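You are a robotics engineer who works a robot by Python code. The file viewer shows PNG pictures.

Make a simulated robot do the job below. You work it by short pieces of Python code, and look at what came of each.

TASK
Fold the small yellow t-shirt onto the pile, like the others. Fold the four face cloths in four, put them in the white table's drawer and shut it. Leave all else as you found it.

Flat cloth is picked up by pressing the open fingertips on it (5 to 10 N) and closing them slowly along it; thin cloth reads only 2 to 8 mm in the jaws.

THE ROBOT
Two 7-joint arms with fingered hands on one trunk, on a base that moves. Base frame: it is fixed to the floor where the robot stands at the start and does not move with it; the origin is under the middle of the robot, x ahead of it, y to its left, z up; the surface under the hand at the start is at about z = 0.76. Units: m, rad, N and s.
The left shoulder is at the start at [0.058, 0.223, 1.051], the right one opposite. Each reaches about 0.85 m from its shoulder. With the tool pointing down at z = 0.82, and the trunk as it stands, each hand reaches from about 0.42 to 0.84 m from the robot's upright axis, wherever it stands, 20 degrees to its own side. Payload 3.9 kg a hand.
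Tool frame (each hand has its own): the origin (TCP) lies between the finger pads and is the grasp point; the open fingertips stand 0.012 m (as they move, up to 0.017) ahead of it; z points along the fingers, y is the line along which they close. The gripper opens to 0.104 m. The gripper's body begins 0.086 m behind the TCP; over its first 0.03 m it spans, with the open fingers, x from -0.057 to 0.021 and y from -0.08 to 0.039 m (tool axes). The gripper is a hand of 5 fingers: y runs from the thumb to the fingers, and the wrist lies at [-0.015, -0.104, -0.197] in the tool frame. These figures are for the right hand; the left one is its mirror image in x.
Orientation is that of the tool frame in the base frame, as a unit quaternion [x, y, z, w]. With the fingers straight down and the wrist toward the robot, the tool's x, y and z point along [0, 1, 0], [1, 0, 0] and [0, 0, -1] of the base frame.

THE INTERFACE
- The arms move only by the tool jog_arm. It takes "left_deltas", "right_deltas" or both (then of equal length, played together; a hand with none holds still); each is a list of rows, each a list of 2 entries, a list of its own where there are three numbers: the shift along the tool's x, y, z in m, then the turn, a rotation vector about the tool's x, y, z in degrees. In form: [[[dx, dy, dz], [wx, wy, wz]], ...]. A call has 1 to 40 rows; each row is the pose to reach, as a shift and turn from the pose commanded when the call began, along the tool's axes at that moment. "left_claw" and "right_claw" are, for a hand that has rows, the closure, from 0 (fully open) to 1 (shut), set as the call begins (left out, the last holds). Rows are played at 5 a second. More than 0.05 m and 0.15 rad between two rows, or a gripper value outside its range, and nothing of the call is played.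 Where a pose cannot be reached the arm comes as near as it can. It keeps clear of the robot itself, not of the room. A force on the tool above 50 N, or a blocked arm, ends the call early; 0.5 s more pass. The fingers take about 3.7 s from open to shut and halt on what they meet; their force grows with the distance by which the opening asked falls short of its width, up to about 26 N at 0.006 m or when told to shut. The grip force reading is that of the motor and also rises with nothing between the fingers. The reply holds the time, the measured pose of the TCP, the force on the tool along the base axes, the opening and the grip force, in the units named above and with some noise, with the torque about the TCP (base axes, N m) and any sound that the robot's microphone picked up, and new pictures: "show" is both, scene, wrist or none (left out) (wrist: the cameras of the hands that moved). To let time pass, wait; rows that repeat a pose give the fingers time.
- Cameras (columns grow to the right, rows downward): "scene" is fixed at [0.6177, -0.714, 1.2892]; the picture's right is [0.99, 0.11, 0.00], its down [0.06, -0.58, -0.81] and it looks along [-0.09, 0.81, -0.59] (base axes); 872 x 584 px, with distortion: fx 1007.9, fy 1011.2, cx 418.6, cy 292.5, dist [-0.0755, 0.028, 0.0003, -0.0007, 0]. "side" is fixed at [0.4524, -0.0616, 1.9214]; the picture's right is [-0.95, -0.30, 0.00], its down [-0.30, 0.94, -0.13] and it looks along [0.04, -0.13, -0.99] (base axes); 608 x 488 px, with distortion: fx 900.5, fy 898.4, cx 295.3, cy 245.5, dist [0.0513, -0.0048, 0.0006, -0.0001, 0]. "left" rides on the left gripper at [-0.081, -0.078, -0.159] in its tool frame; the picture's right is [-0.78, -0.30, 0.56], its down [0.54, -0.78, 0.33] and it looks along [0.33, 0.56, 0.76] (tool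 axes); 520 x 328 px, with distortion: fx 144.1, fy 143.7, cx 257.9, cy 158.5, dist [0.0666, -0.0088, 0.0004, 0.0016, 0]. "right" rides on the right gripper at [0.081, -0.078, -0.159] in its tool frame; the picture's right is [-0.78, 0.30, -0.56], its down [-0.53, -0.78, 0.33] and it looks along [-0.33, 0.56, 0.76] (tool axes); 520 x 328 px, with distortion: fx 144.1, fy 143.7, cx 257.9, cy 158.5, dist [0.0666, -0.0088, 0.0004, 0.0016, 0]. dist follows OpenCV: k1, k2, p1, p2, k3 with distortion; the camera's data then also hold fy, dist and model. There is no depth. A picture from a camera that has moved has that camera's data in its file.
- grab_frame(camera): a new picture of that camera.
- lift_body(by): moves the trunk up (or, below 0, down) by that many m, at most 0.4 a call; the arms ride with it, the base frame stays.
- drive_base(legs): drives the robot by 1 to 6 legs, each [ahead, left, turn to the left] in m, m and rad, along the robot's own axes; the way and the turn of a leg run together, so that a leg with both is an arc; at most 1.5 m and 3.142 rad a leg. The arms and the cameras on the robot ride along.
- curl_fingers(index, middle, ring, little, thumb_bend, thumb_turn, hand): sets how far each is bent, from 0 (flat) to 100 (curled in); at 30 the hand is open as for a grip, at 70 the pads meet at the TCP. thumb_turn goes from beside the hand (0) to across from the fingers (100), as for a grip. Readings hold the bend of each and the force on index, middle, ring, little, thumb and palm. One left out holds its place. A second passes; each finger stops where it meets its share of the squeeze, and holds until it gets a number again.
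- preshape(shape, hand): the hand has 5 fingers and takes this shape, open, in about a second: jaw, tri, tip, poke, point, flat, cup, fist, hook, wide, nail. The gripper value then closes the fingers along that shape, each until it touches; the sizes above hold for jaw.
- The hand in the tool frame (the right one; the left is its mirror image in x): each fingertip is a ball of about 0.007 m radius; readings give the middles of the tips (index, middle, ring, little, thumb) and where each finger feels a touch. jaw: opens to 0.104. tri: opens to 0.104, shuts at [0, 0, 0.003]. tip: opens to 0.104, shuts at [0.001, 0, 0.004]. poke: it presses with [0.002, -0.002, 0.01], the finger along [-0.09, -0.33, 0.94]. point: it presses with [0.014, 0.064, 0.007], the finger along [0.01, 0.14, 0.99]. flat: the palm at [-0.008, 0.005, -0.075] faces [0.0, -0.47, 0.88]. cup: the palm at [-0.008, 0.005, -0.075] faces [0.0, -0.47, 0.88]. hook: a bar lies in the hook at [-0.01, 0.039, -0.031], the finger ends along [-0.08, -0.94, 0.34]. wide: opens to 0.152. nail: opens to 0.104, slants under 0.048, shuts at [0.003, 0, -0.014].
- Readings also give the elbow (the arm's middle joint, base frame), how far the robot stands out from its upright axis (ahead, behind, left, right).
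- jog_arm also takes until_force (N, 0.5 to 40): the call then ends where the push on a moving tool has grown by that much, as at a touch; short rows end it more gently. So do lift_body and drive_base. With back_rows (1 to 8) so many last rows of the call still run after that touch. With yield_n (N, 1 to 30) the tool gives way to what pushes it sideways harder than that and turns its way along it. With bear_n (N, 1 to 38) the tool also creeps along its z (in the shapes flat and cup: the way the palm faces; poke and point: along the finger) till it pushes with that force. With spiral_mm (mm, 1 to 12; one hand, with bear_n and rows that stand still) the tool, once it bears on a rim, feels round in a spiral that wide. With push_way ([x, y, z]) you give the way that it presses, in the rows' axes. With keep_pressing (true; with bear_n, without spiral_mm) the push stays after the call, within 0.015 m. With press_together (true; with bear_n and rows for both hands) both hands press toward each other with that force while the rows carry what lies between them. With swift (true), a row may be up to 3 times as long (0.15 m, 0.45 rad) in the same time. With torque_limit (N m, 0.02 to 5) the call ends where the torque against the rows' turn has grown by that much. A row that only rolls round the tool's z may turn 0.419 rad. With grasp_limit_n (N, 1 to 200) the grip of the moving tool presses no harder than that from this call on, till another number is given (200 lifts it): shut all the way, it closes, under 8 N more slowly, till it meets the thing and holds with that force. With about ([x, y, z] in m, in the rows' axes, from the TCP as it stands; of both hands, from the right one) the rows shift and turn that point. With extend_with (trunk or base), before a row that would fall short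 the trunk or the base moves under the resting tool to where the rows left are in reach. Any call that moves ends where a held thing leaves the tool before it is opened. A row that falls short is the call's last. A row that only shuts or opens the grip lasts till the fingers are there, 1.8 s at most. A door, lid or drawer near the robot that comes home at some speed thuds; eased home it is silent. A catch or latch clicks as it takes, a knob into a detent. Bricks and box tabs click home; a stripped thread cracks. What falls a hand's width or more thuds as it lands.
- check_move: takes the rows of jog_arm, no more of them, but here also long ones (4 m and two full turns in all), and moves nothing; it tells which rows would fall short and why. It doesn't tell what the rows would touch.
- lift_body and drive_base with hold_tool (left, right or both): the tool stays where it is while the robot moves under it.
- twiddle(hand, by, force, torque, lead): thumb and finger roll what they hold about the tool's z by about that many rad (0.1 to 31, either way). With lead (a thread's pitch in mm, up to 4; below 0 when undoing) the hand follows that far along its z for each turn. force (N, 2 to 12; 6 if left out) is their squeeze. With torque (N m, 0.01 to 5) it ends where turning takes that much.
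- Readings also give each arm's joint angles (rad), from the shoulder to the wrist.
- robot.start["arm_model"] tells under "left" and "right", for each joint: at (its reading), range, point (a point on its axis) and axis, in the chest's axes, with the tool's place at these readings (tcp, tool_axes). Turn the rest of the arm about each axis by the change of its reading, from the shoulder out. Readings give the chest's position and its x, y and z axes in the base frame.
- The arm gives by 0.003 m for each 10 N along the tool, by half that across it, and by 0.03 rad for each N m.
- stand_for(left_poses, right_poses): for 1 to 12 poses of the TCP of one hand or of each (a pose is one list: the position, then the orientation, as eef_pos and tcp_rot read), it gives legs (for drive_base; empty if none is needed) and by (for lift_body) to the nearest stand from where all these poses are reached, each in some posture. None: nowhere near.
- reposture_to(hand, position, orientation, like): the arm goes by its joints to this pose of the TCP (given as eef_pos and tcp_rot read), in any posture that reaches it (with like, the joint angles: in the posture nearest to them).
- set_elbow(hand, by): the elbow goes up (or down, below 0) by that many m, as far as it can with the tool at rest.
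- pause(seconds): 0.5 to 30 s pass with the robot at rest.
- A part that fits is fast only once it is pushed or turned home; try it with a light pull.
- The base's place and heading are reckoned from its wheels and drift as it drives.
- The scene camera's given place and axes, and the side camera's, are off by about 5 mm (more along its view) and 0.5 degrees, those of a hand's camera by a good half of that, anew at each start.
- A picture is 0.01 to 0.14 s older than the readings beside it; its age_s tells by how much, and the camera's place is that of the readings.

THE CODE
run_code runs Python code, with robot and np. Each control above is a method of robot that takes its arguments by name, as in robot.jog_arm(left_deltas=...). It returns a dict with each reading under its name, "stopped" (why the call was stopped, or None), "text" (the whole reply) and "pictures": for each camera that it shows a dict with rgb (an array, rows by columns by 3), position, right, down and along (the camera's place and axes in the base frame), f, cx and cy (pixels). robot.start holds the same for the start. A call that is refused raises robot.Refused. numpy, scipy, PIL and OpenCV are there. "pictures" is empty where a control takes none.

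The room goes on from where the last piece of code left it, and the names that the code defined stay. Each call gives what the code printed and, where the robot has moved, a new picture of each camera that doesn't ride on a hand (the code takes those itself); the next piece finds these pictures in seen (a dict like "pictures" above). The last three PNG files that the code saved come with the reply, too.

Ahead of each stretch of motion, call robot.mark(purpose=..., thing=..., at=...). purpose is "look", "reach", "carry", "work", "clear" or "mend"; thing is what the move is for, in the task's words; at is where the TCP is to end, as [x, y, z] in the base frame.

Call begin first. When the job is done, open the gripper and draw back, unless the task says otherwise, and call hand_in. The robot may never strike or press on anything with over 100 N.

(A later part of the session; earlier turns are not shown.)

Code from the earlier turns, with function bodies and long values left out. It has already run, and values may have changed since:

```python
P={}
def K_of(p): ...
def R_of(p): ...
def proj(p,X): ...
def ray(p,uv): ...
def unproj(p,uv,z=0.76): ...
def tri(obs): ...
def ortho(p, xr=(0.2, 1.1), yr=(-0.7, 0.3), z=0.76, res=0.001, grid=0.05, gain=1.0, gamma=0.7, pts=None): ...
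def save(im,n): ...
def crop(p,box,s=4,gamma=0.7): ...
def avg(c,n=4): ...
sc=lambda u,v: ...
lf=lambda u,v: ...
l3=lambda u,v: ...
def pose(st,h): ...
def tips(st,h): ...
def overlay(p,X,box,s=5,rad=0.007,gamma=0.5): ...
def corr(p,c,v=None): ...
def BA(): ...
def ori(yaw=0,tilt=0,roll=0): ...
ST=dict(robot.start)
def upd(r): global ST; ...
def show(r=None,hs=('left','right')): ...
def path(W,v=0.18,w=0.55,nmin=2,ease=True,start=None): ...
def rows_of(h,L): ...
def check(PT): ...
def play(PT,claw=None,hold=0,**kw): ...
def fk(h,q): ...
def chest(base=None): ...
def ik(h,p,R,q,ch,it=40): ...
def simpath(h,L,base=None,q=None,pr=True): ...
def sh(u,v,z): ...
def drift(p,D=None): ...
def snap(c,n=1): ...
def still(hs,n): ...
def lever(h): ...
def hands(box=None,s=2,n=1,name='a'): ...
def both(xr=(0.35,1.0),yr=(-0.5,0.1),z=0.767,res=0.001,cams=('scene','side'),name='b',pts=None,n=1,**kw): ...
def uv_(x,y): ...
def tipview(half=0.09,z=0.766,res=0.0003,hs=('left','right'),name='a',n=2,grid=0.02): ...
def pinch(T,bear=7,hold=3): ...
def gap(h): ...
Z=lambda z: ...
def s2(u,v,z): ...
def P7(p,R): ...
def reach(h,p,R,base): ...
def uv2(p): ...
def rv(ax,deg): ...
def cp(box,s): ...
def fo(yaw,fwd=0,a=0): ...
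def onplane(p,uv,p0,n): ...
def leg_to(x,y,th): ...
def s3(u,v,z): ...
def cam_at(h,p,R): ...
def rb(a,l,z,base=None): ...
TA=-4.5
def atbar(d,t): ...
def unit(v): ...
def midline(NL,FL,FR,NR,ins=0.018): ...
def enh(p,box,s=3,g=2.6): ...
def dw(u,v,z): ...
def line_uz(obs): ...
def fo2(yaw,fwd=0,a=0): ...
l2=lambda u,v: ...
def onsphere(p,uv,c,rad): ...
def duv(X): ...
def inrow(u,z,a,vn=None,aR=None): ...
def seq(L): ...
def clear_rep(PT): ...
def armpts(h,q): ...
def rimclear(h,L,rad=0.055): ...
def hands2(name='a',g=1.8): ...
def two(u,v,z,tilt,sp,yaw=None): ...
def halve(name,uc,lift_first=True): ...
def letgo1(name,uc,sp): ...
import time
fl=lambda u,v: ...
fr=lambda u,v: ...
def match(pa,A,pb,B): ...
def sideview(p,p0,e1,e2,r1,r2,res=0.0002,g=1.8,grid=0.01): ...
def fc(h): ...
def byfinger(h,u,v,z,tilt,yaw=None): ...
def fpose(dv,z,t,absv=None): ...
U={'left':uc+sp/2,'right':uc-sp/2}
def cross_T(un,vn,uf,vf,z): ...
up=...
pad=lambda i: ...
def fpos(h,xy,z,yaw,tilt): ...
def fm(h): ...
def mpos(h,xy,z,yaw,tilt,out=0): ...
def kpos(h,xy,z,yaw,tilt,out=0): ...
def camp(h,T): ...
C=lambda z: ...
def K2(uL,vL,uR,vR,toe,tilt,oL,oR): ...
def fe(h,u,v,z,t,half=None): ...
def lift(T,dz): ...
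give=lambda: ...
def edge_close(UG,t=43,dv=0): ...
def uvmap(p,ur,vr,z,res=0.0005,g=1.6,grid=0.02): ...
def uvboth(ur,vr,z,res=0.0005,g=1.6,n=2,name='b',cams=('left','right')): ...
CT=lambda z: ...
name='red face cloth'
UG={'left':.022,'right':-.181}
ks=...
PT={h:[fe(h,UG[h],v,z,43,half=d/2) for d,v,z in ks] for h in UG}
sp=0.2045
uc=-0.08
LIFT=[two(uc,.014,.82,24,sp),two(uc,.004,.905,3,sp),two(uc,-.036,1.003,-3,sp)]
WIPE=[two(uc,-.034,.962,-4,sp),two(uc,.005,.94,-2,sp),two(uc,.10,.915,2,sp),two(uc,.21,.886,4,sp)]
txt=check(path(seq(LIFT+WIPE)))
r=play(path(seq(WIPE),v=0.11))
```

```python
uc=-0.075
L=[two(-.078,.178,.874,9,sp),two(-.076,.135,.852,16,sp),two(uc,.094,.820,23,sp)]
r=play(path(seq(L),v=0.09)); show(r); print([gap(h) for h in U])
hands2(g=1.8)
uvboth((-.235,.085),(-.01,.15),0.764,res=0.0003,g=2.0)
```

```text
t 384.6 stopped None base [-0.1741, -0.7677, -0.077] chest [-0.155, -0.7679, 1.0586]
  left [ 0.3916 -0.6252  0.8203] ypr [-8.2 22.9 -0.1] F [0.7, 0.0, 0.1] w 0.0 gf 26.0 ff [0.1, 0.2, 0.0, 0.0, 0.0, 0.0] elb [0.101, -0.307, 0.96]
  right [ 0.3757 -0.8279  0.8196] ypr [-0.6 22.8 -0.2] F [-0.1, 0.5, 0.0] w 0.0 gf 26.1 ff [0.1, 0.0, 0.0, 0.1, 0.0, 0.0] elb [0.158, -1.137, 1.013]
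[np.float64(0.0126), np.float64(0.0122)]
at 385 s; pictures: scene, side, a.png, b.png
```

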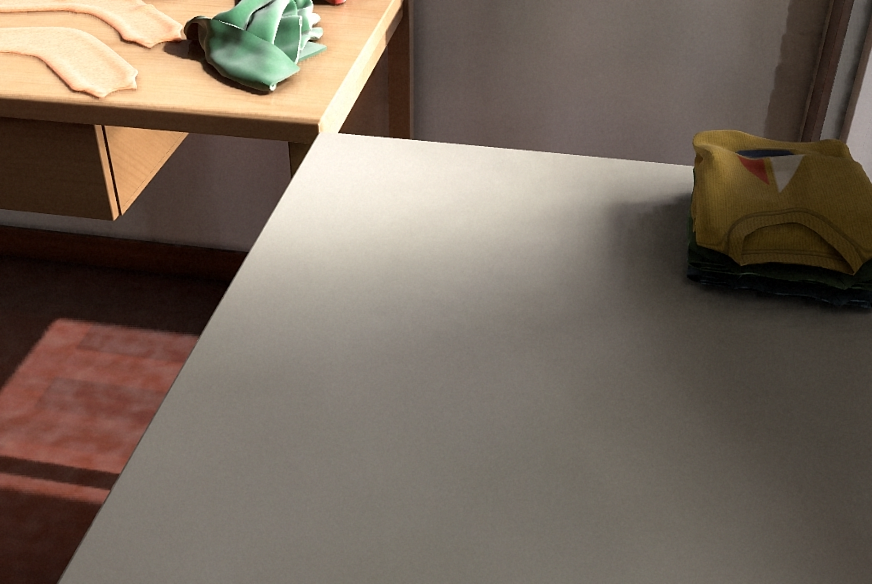

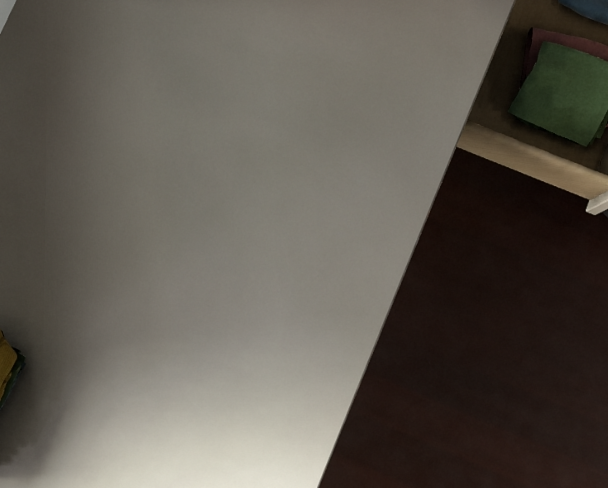

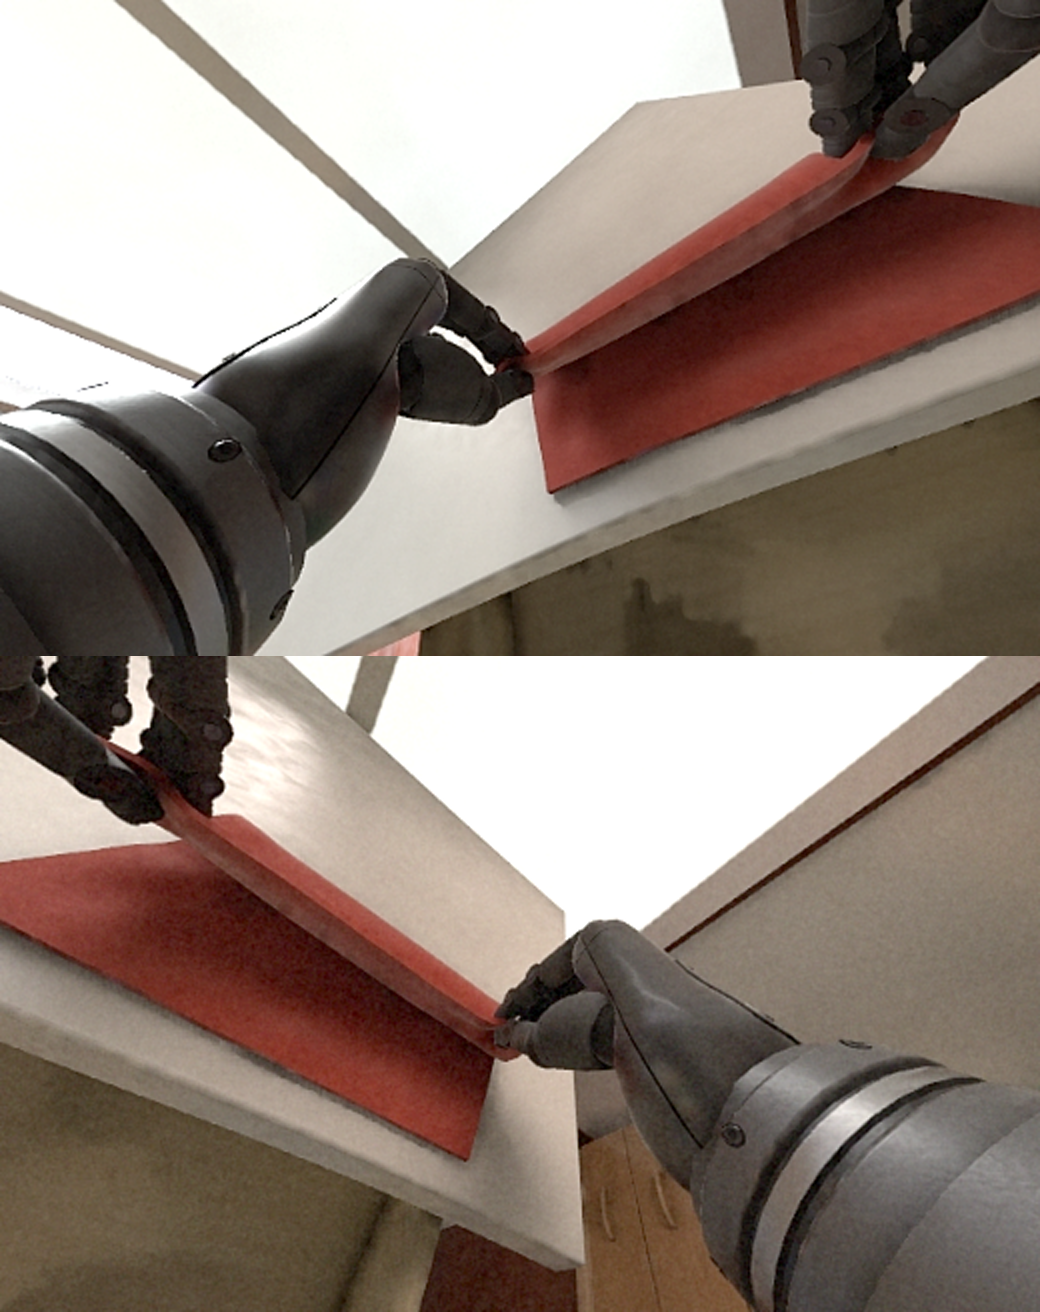

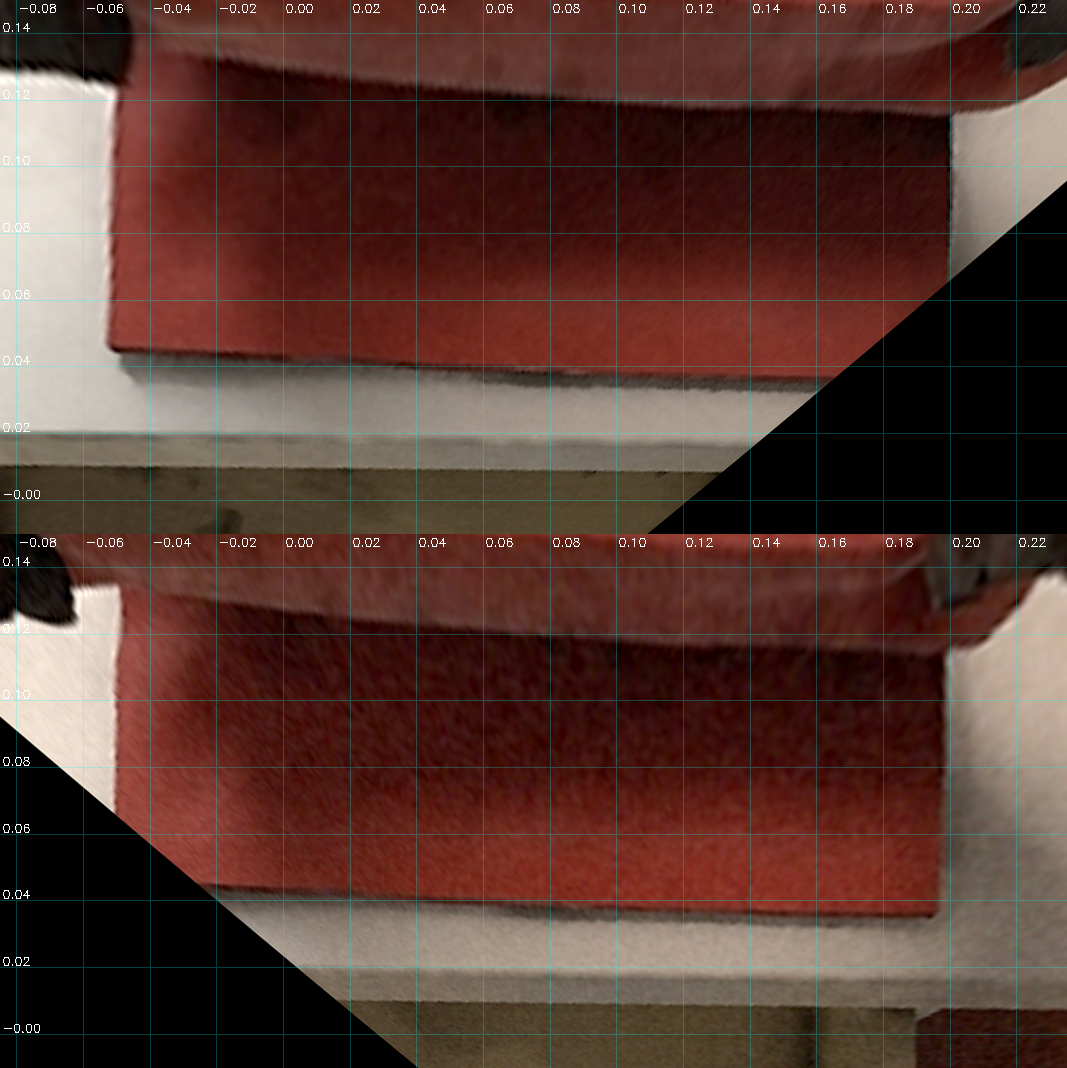

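```python
uc=-0.073
def two2(v,z,t,dv=.0065):
    return {'left':two(uc,v+dv,z,t,sp-.001)['left'],'right':two(uc,v-dv,z,t,sp-.001)['right']}
r=play(path(seq([two2(.072,.798,27,.004),two2(.057,.784,30)]),v=0.06))
robot.mark(purpose='clear',thing=name,at=list(dw(uc+.065,.14,.85)))
r=play(path(seq([two2(.051,.791,28)]),nmin=4,ease=False),claw=0.74)
e={'left':(dw(uc+.065,.135,.855),ori(TA-42,4)),'right':(dw(uc-.065,.065,.855),ori(TA+42,4))}
PT=path(seq([two2(.043,.814,23),e]),v=0.12); print(check(PT))
r=play(PT,claw=0.67); show(r)
hands2(g=1.6)
uvboth((-.235,.085),(0.0,.20),0.769,res=0.0003,n=3,g=1.9)
```

```text
every row is in reach
t 390.2 stopped None base [-0.1742, -0.7677, -0.077] chest [-0.1541, -0.7682, 1.0578]
  left [ 0.4302 -0.6632  0.855 ] ypr [-46.6   3.8  -0.1] F [0.1, 0.8, 0.1] w 0.0344 gf 0.0 ff [0.0, 0.0, 0.0, 0.0, 0.1, 0.0] elb [0.154, -0.345, 1.016]
  right [ 0.3508 -0.7872  0.8556] ypr [37.8  3.8 -0.3] F [0.0, 0.2, 0.1] w 0.0332 gf 0.0 ff [0.0, 0.0, 0.0, 0.0, 0.0, 0.0] elb [0.152, -1.151, 1.075]
at 390 s; pictures: scene, side, a.png, b.png
```

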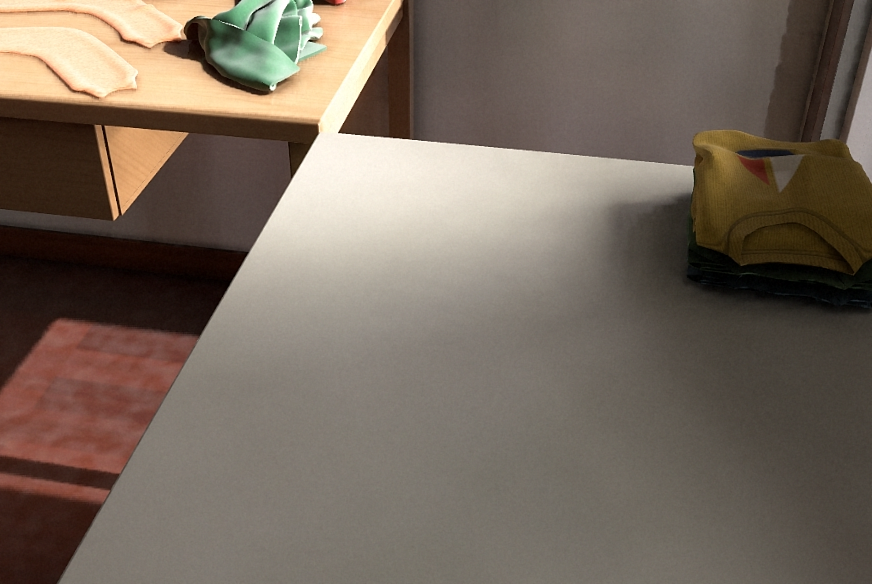

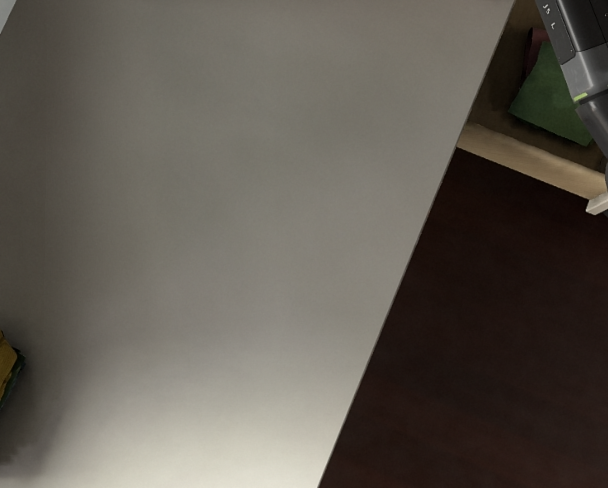

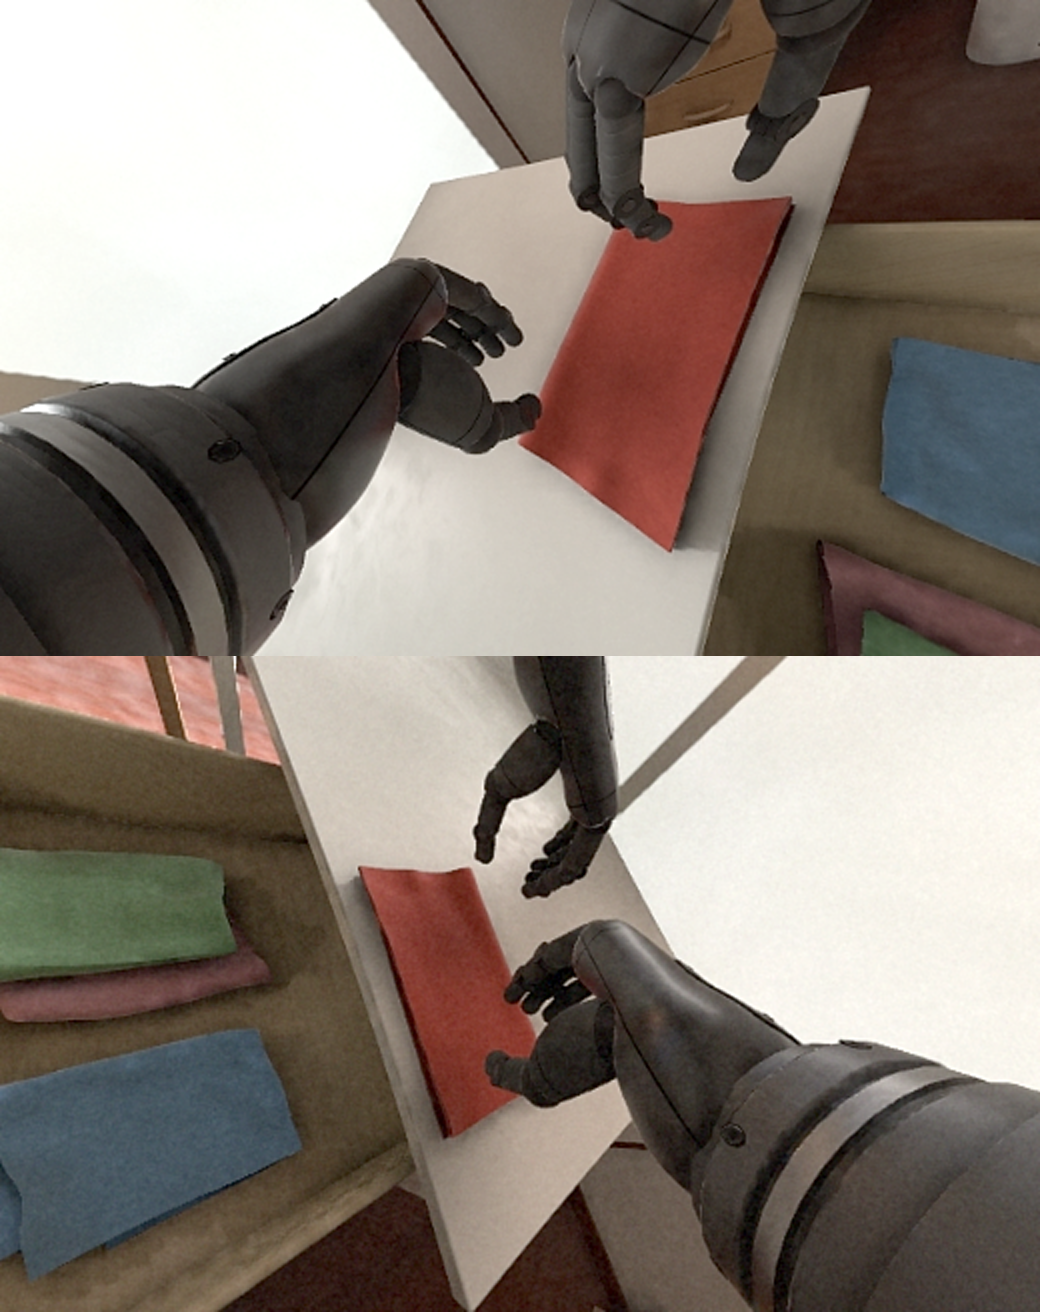

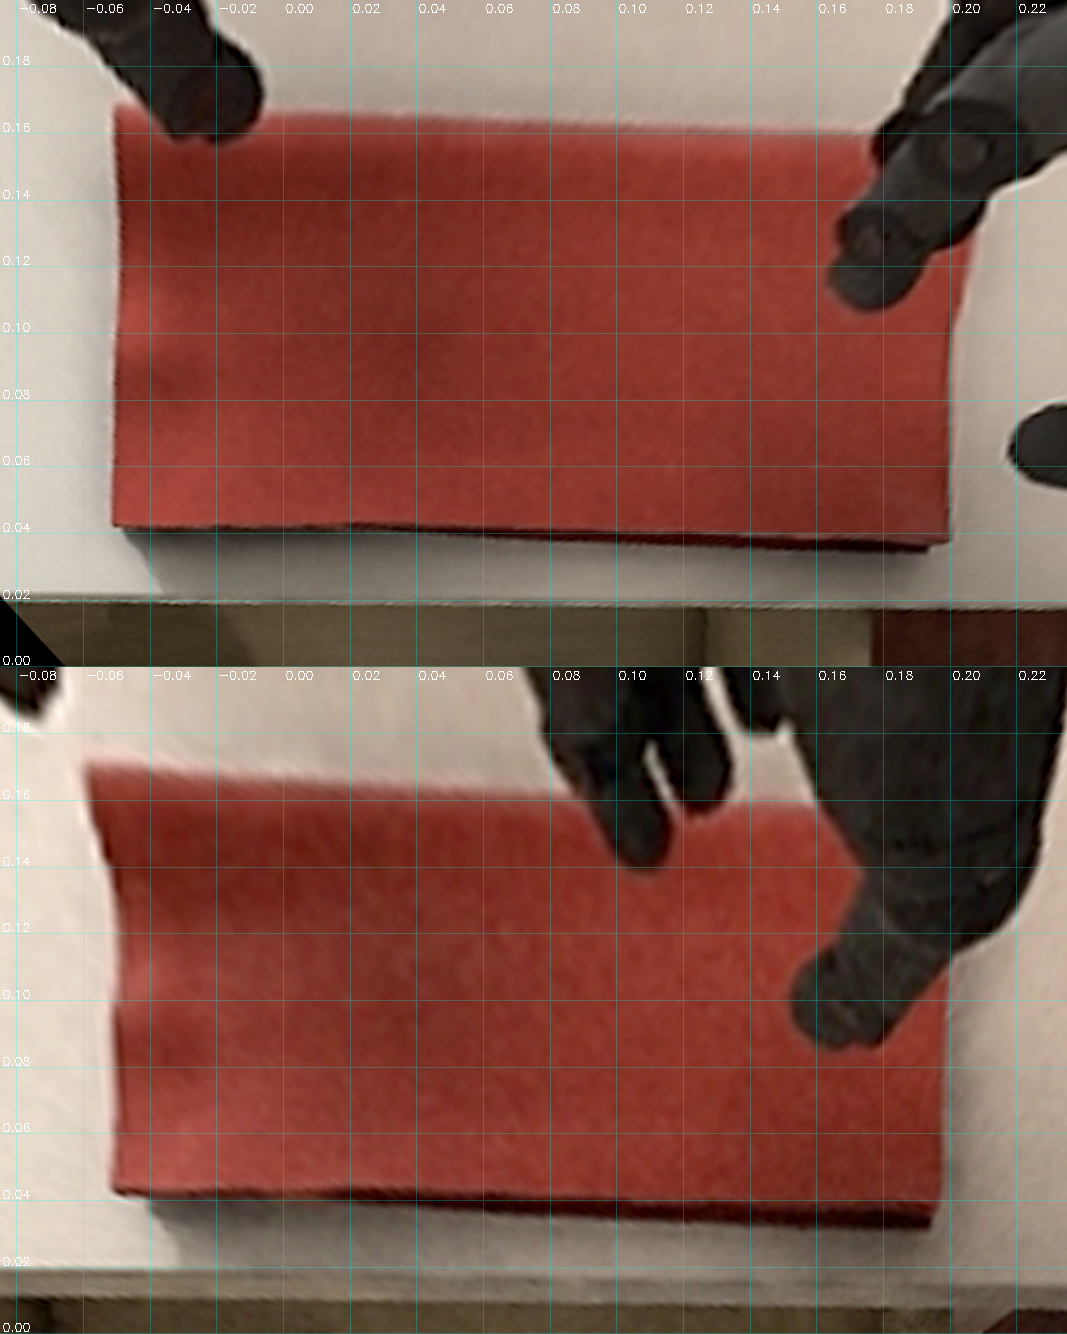

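```python
CT=lambda z:cross_T(-.0775,.055,-.080,.143,z)
SP=0.088; vN=-0.157
Lp=[CT(.797),CT(.777),CT(.895),inrow(-.19,.897,-6,vn=-.07),inrow(-.275,.875,-12,vn=-.135),inrow(-.297,.835,-15),inrow(-.297,.79,-15),inrow(-.23,.755,-20),inrow(-.16,.735,-22),inrow(-.10,.722,-22),inrow(-.062,.68,-20),inrow(-.047,.652,-16),inrow(-.03,.69,-10),inrow(0,.8,0)]
for h in U:
    q,w=simpath(h,seq(Lp)[h],pr=False); print(h,w,[x[0] for x in rimclear(h,seq(Lp)[h])])
PT=path(seq(Lp)); txt=check(PT); print(txt); print(clear_rep(PT))
m={'left':(dw(uc+.02,.146,.83),ori(TA-72,0)),'right':(dw(uc-.027,.054,.83),ori(TA+72,0))}
PT=path(seq([m,CT(.797)])); t2=check(PT); print(t2)
if 'every' in txt and 'every' in t2:
    robot.mark(purpose='reach',thing=name,at=list(CT(.777)['left'][0]))
    r=play(PT); show(r)
    r=pinch(CT(.777)); print([gap(h) for h in U])
    if min(gap(h) for h in U)>0.008:
        cur={h:pose(ST,h) for h in U}
        robot.mark(purpose='work',thing=name+' (second fold)',at=list(up(.89)['left'][0]))
        r=play(path(seq([up(.82),up(.892)]),v=0.08)); show(r); print([gap(h) for h in U])
    hands2()
```

```text
left 4.661337354186377e-16 [0.175, 0.16, 0.236, 0.223, 0.2, 0.163, 0.122, 0.082, 0.063, 0.053, 0.03, 0.023, 0.047, 0.153]
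right 3.462608799073159e-16 [0.142, 0.123, 0.238, 0.251, 0.258, 0.237, 0.2, 0.149, 0.13, 0.118, 0.079, 0.054, 0.083, 0.177]
every row is in reach
0.101
every row is in reach
t 392.9 stopped None base [-0.1742, -0.7677, -0.077] chest [-0.1535, -0.7683, 1.0577]
  left [ 0.4327 -0.736   0.7975] ypr [-94.   -0.4   0.3] F [-0.1, 0.5, 0.1] w 0.0344 gf 0.1 ff [0.0, 0.0, 0.0, 0.0, 0.0, 0.1] elb [0.207, -0.455, 0.986]
  right [ 0.3442 -0.7262  0.7964] ypr [81.7 -0.2  0.2] F [0.0, 0.2, 0.2] w 0.0332 gf 0.2 ff [0.1, 0.0, 0.0, 0.1, 0.0, 0.1] elb [0.179, -1.086, 1.019]
t 395.0 stopped None base [-0.1742, -0.7677, -0.077] chest [-0.1553, -0.7685, 1.0577]
  left [ 0.4329 -0.7358  0.7762] ypr [-93.8  -0.5   0.3] F [0.7, 1.3, 8.5] w 0.0326 gf 0.1 ff [0.1, 0.0, 0.0, 0.0, 0.1, 0.1] elb [0.206, -0.458, 0.974]
  right [ 0.345  -0.726   0.7768] ypr [81.6 -0.6 -0.3] F [-0.9, -1.0, 7.9] w 0.0352 gf 0.2 ff [0.0, 0.0, 0.0, 0.0, 0.1, 0.0] elb [0.178, -1.082, 1.007]
[array([-0.005,  0.012, -0.002]), array([-0.   , -0.004,  0.001])]
t 399.0 stopped None base [-0.1741, -0.7677, -0.077] chest [-0.1552, -0.7685, 1.0578]
  left [ 0.4322 -0.736   0.7766] ypr [-93.9  -0.6   0.2] F [-1.5, 1.1, 7.8] w 0.0 gf 26.0 ff [0.0, 0.1, 0.0, 0.1, 0.1, 0.0] elb [0.206, -0.459, 0.974]
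  right [ 0.3466 -0.726   0.7777] ypr [81.5 -0.8 -0.5] F [1.4, -0.7, 7.6] w 0.0 gf 26.3 ff [0.0, 0.1, 0.0, 0.1, 0.0, 0.0] elb [0.178, -1.081, 1.008]
[np.float64(0.0148), np.float64(0.0166)]
t 401.5 stopped None base [-0.1741, -0.7677, -0.077] chest [-0.1535, -0.7684, 1.058]
  left [ 0.4326 -0.7355  0.8884] ypr [-93.9  -0.8   0.1] F [-0.2, 0.6, -0.3] w 0.0 gf 25.8 ff [0.0, 0.0, 0.1, 0.0, 0.1, 0.0] elb [0.214, -0.456, 1.029]
  right [ 0.3457 -0.7263  0.8882] ypr [81.6 -0.9 -0.2] F [-0.1, 0.2, -0.2] w 0.0 gf 26.3 ff [0.0, 0.0, 0.0, 0.1, 0.1, 0.0] elb [0.18, -1.084, 1.065]
[np.float64(0.0146), np.float64(0.0161)]
at 402 s; pictures: scene, side, a.png
```

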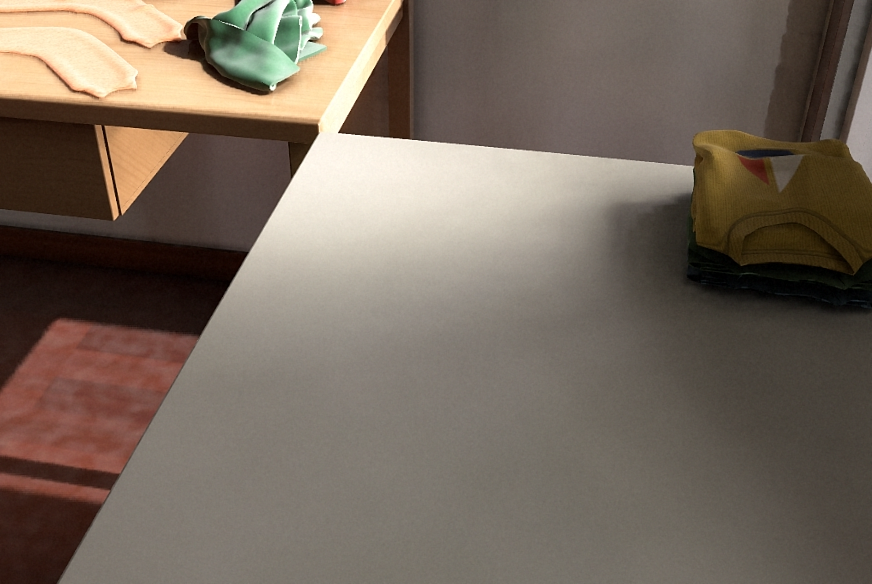

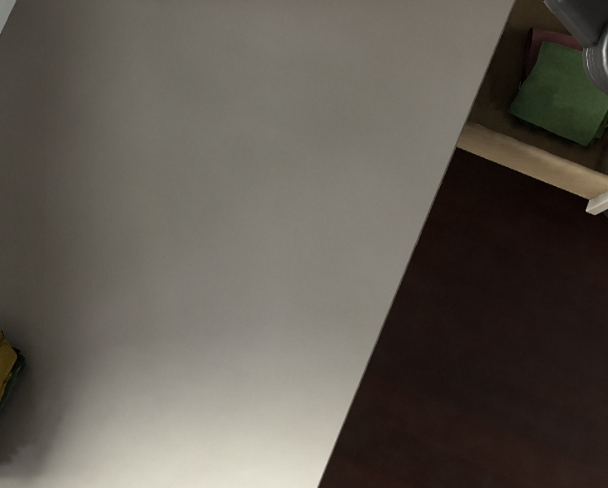

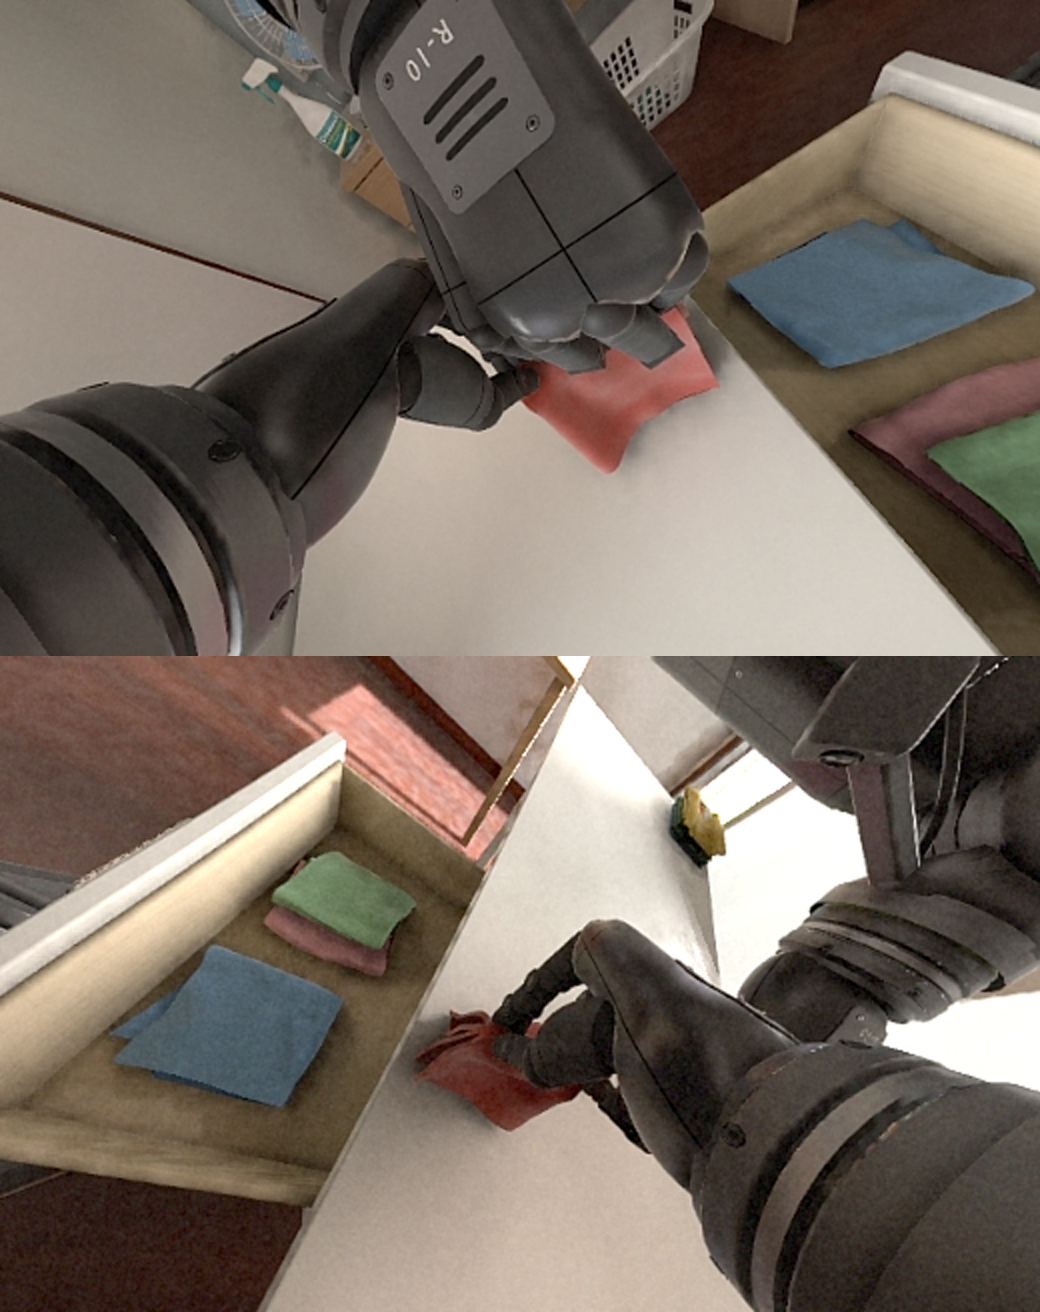

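```python
for a,b in[((412,182.5),(171,169)),((364.5,143),(141.5,224.5))]:
    X,e=tri([(P['left'],np.array(a,float)),(P['right'],np.array(b,float))]); print(duv(X),e)
SP=float(np.linalg.norm(pose(ST,'left')[0]-pose(ST,'right')[0]))+.001; print(SP)
L=[inrow(-.12,.897,-2,vn=.005),inrow(-.20,.897,-6,vn=-.075),inrow(-.278,.875,-12,vn=-.135),inrow(-.298,.835,-15,vn=-.153),inrow(-.298,.79,-15,vn=-.153)]
PT=path(seq(L),v=0.14)
robot.mark(purpose='carry',thing=name,at=list(L[-1]['left'][0]))
r=play(PT); show(r); print([gap(h) for h in U])
hands2()
```

```text
[[-0.037 -0.05   0.638]] [array([3.3, 0. ]), array([1. , 1.4])]
[[-0.159 -0.041  0.618]] [array([-0.7,  0. ]), array([-0.4, -0.6])]
0.08838586842276043
t 406.8 stopped None base [-0.1742, -0.7677, -0.077] chest [-0.1552, -0.7698, 1.058]
  left [ 0.2068 -0.9354  0.7896] ypr [-92.6  15.2  -0.7] F [0.0, 0.2, 0.0] w 0.0 gf 26.1 ff [0.1, 0.1, 0.0, 0.0, 0.0, 0.0] elb [0.2, -0.482, 0.937]
  right [ 0.1213 -0.9295  0.7904] ypr [ 83.6 -14.8  -0.4] F [0.1, 0.2, -0.1] w 0.0 gf 26.4 ff [0.0, 0.0, 0.1, 0.0, 0.1, 0.0] elb [0.044, -1.269, 1.044]
[np.float64(0.0136), np.float64(0.0166)]
at 407 s; pictures: scene, side, a.png
```

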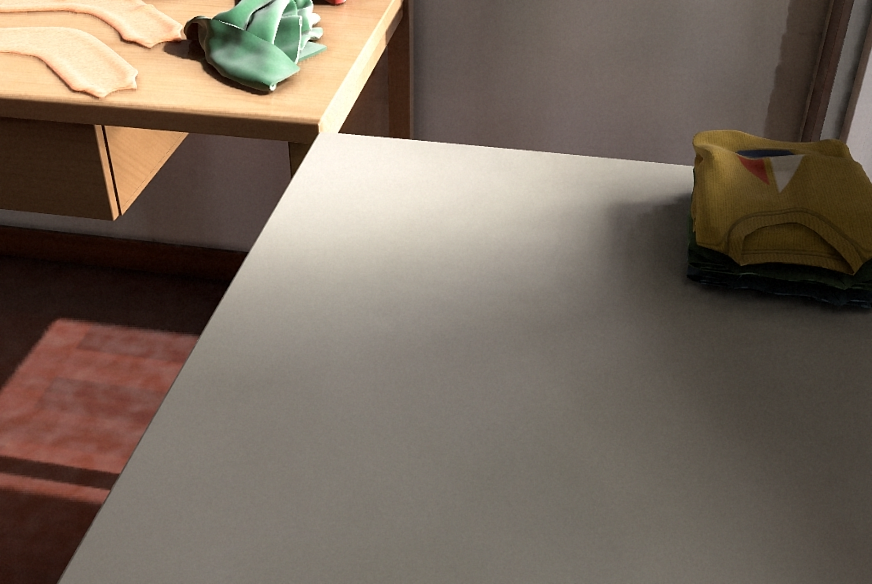

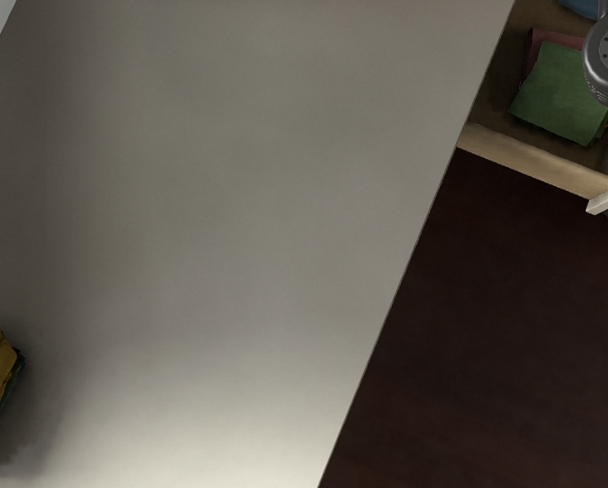

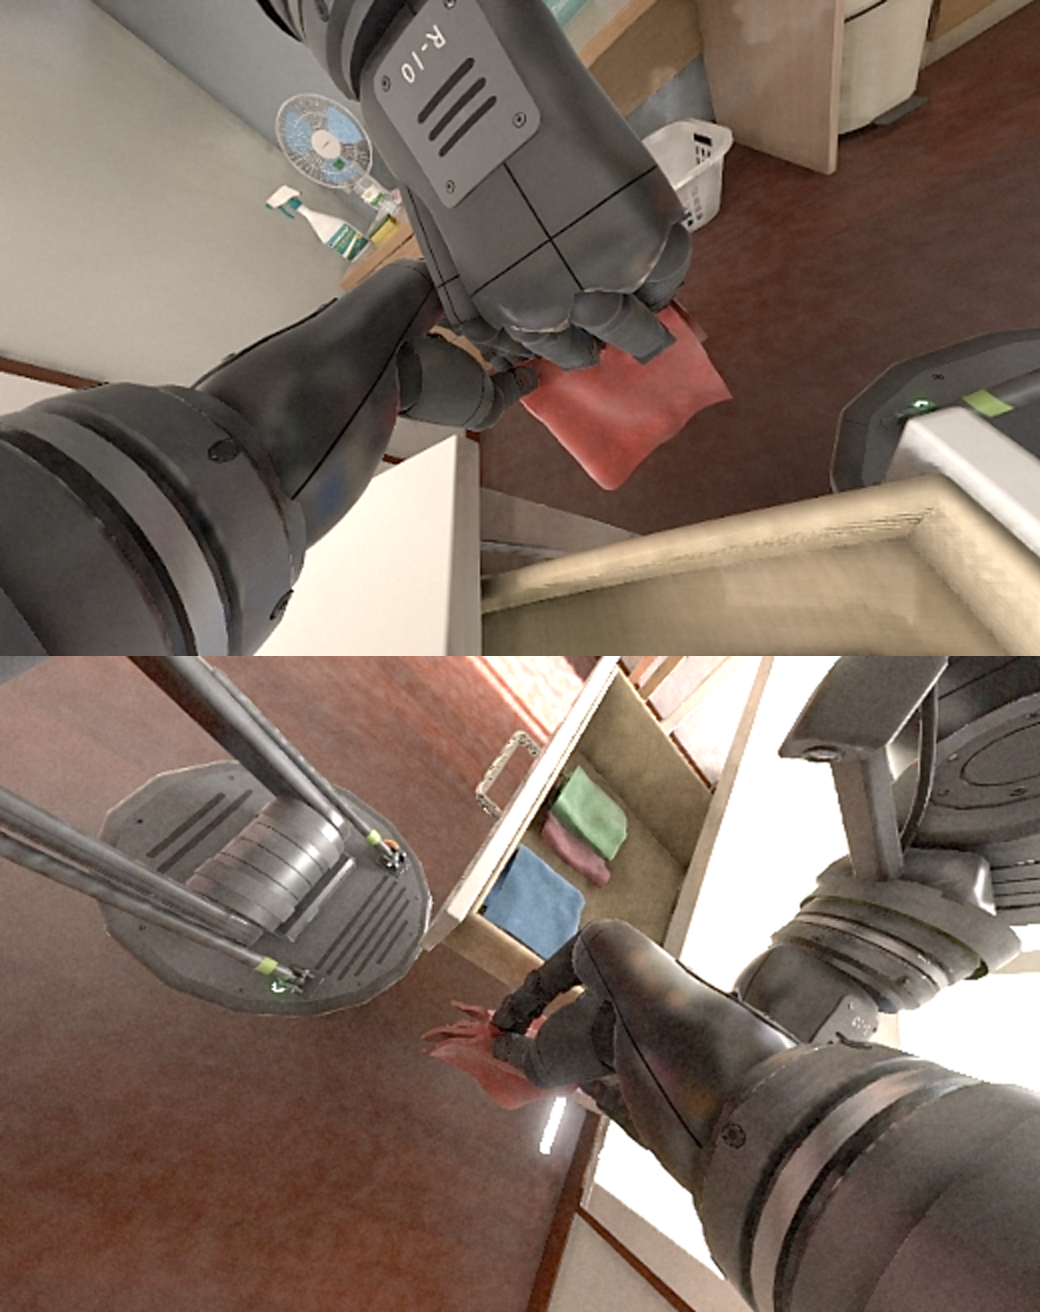

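```python
vN=-0.156
L=[inrow(-.23,.755,-20,vn=-.153),inrow(-.16,.738,-22,vn=-.154),inrow(-.10,.722,-22),inrow(-.076,.701,-21),inrow(-.059,.676,-19),inrow(-.047,.652,-16)]
robot.mark(purpose='carry',thing=name+' (into the drawer)',at=list(L[-1]['left'][0]))
r=play(path(seq(L),v=0.085)); show(r); print([gap(h) for h in U])
hands2(g=2.2)
```

```text
t 412.1 stopped None base [-0.1742, -0.7677, -0.077] chest [-0.1554, -0.7671, 1.0581]
  left [ 0.2233 -0.6857  0.653 ] ypr [-92.5  16.   -0.3] F [-0.4, 0.6, 1.3] w 0.0 gf 26.5 ff [0.0, 0.0, 0.0, 0.1, 0.1, 0.0] elb [0.068, -0.306, 0.91]
  right [ 0.1364 -0.6796  0.6516] ypr [ 83.4 -16.4  -0.8] F [0.1, 0.8, 0.7] w 0.0 gf 25.7 ff [0.0, 0.0, 0.1, 0.0, 0.1, 0.0] elb [0.172, -1.021, 0.939]
[np.float64(0.014), np.float64(0.015)]
at 412 s; pictures: scene, side, a.png
```

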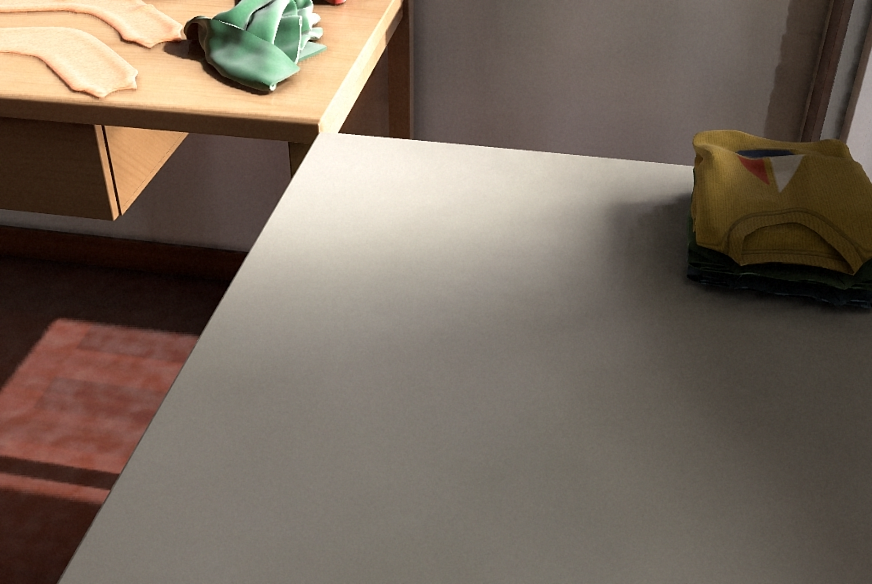

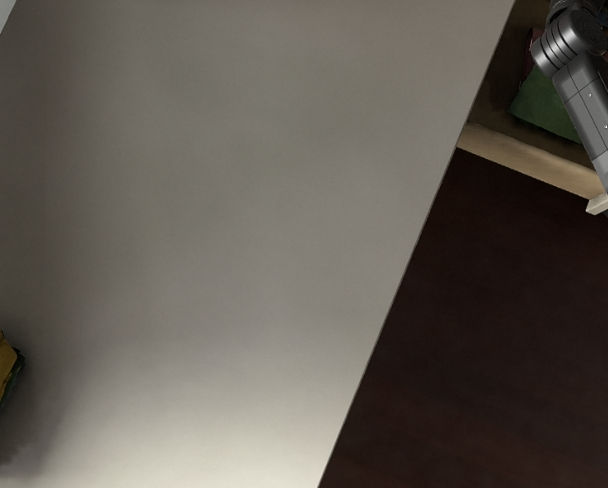

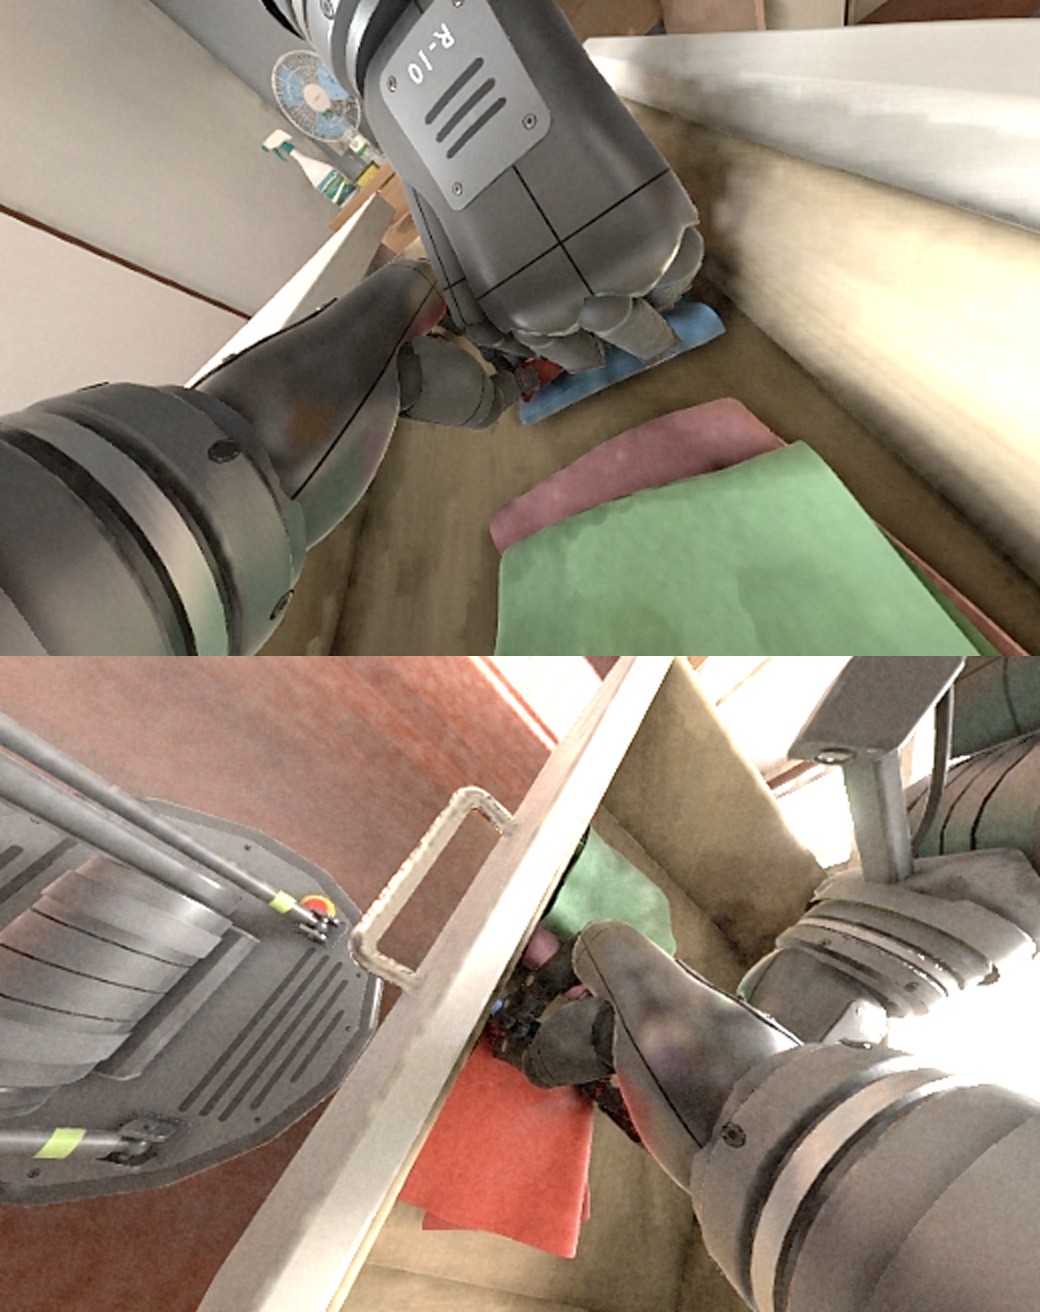

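```python
robot.mark(purpose='clear',thing=name,at=list(dw(.06,-.06,.83)))
r=play(path(seq([inrow(-.043,.658,-15)]),nmin=4,ease=False),claw=0.76)
e={'left':(dw(.075,-.06,.835),ori(TA-55,0)),'right':(dw(-.10,-.10,.835),ori(TA+58,0))}
PT=path(seq([inrow(-.030,.682,-11),inrow(-.018,.74,-4),{'left':(dw(.01,-.065,.80),ori(TA-80,0)),'right':(dw(-.035,-.145,.80),ori(TA+80,0))},e]),v=0.13)
txt=check(PT); print(txt)
if 'every' not in txt: PT=path(seq([inrow(-.030,.682,-11),inrow(-.018,.74,-4),inrow(-.01,.81,0,vn=-.14)]),v=0.13)
r=play(PT,claw=0.70); show(r)
hands2(g=2.2)
uvboth((-.22,.22),(-.21,.0),0.645,res=0.0004,g=2.0,n=4)
```

```text
every row is in reach
t 416.4 stopped None base [-0.1742, -0.7677, -0.077] chest [-0.1558, -0.7674, 1.0587]
  left [ 0.2415 -0.5652  0.8352] ypr [-59.3  -0.    0. ] F [0.3, 0.2, -0.1] w 0.0312 gf 0.0 ff [0.0, 0.1, 0.0, 0.1, 0.1, 0.1] elb [0.003, -0.239, 1.03]
  right [ 0.1877 -0.7367  0.8351] ypr [53.3  0.5 -0.1] F [-0.1, 0.4, 0.0] w 0.0316 gf 0.1 ff [0.0, 0.0, 0.0, 0.0, 0.0, 0.0] elb [0.158, -1.133, 1.006]
at 416 s; pictures: scene, side, a.png, b.png
```

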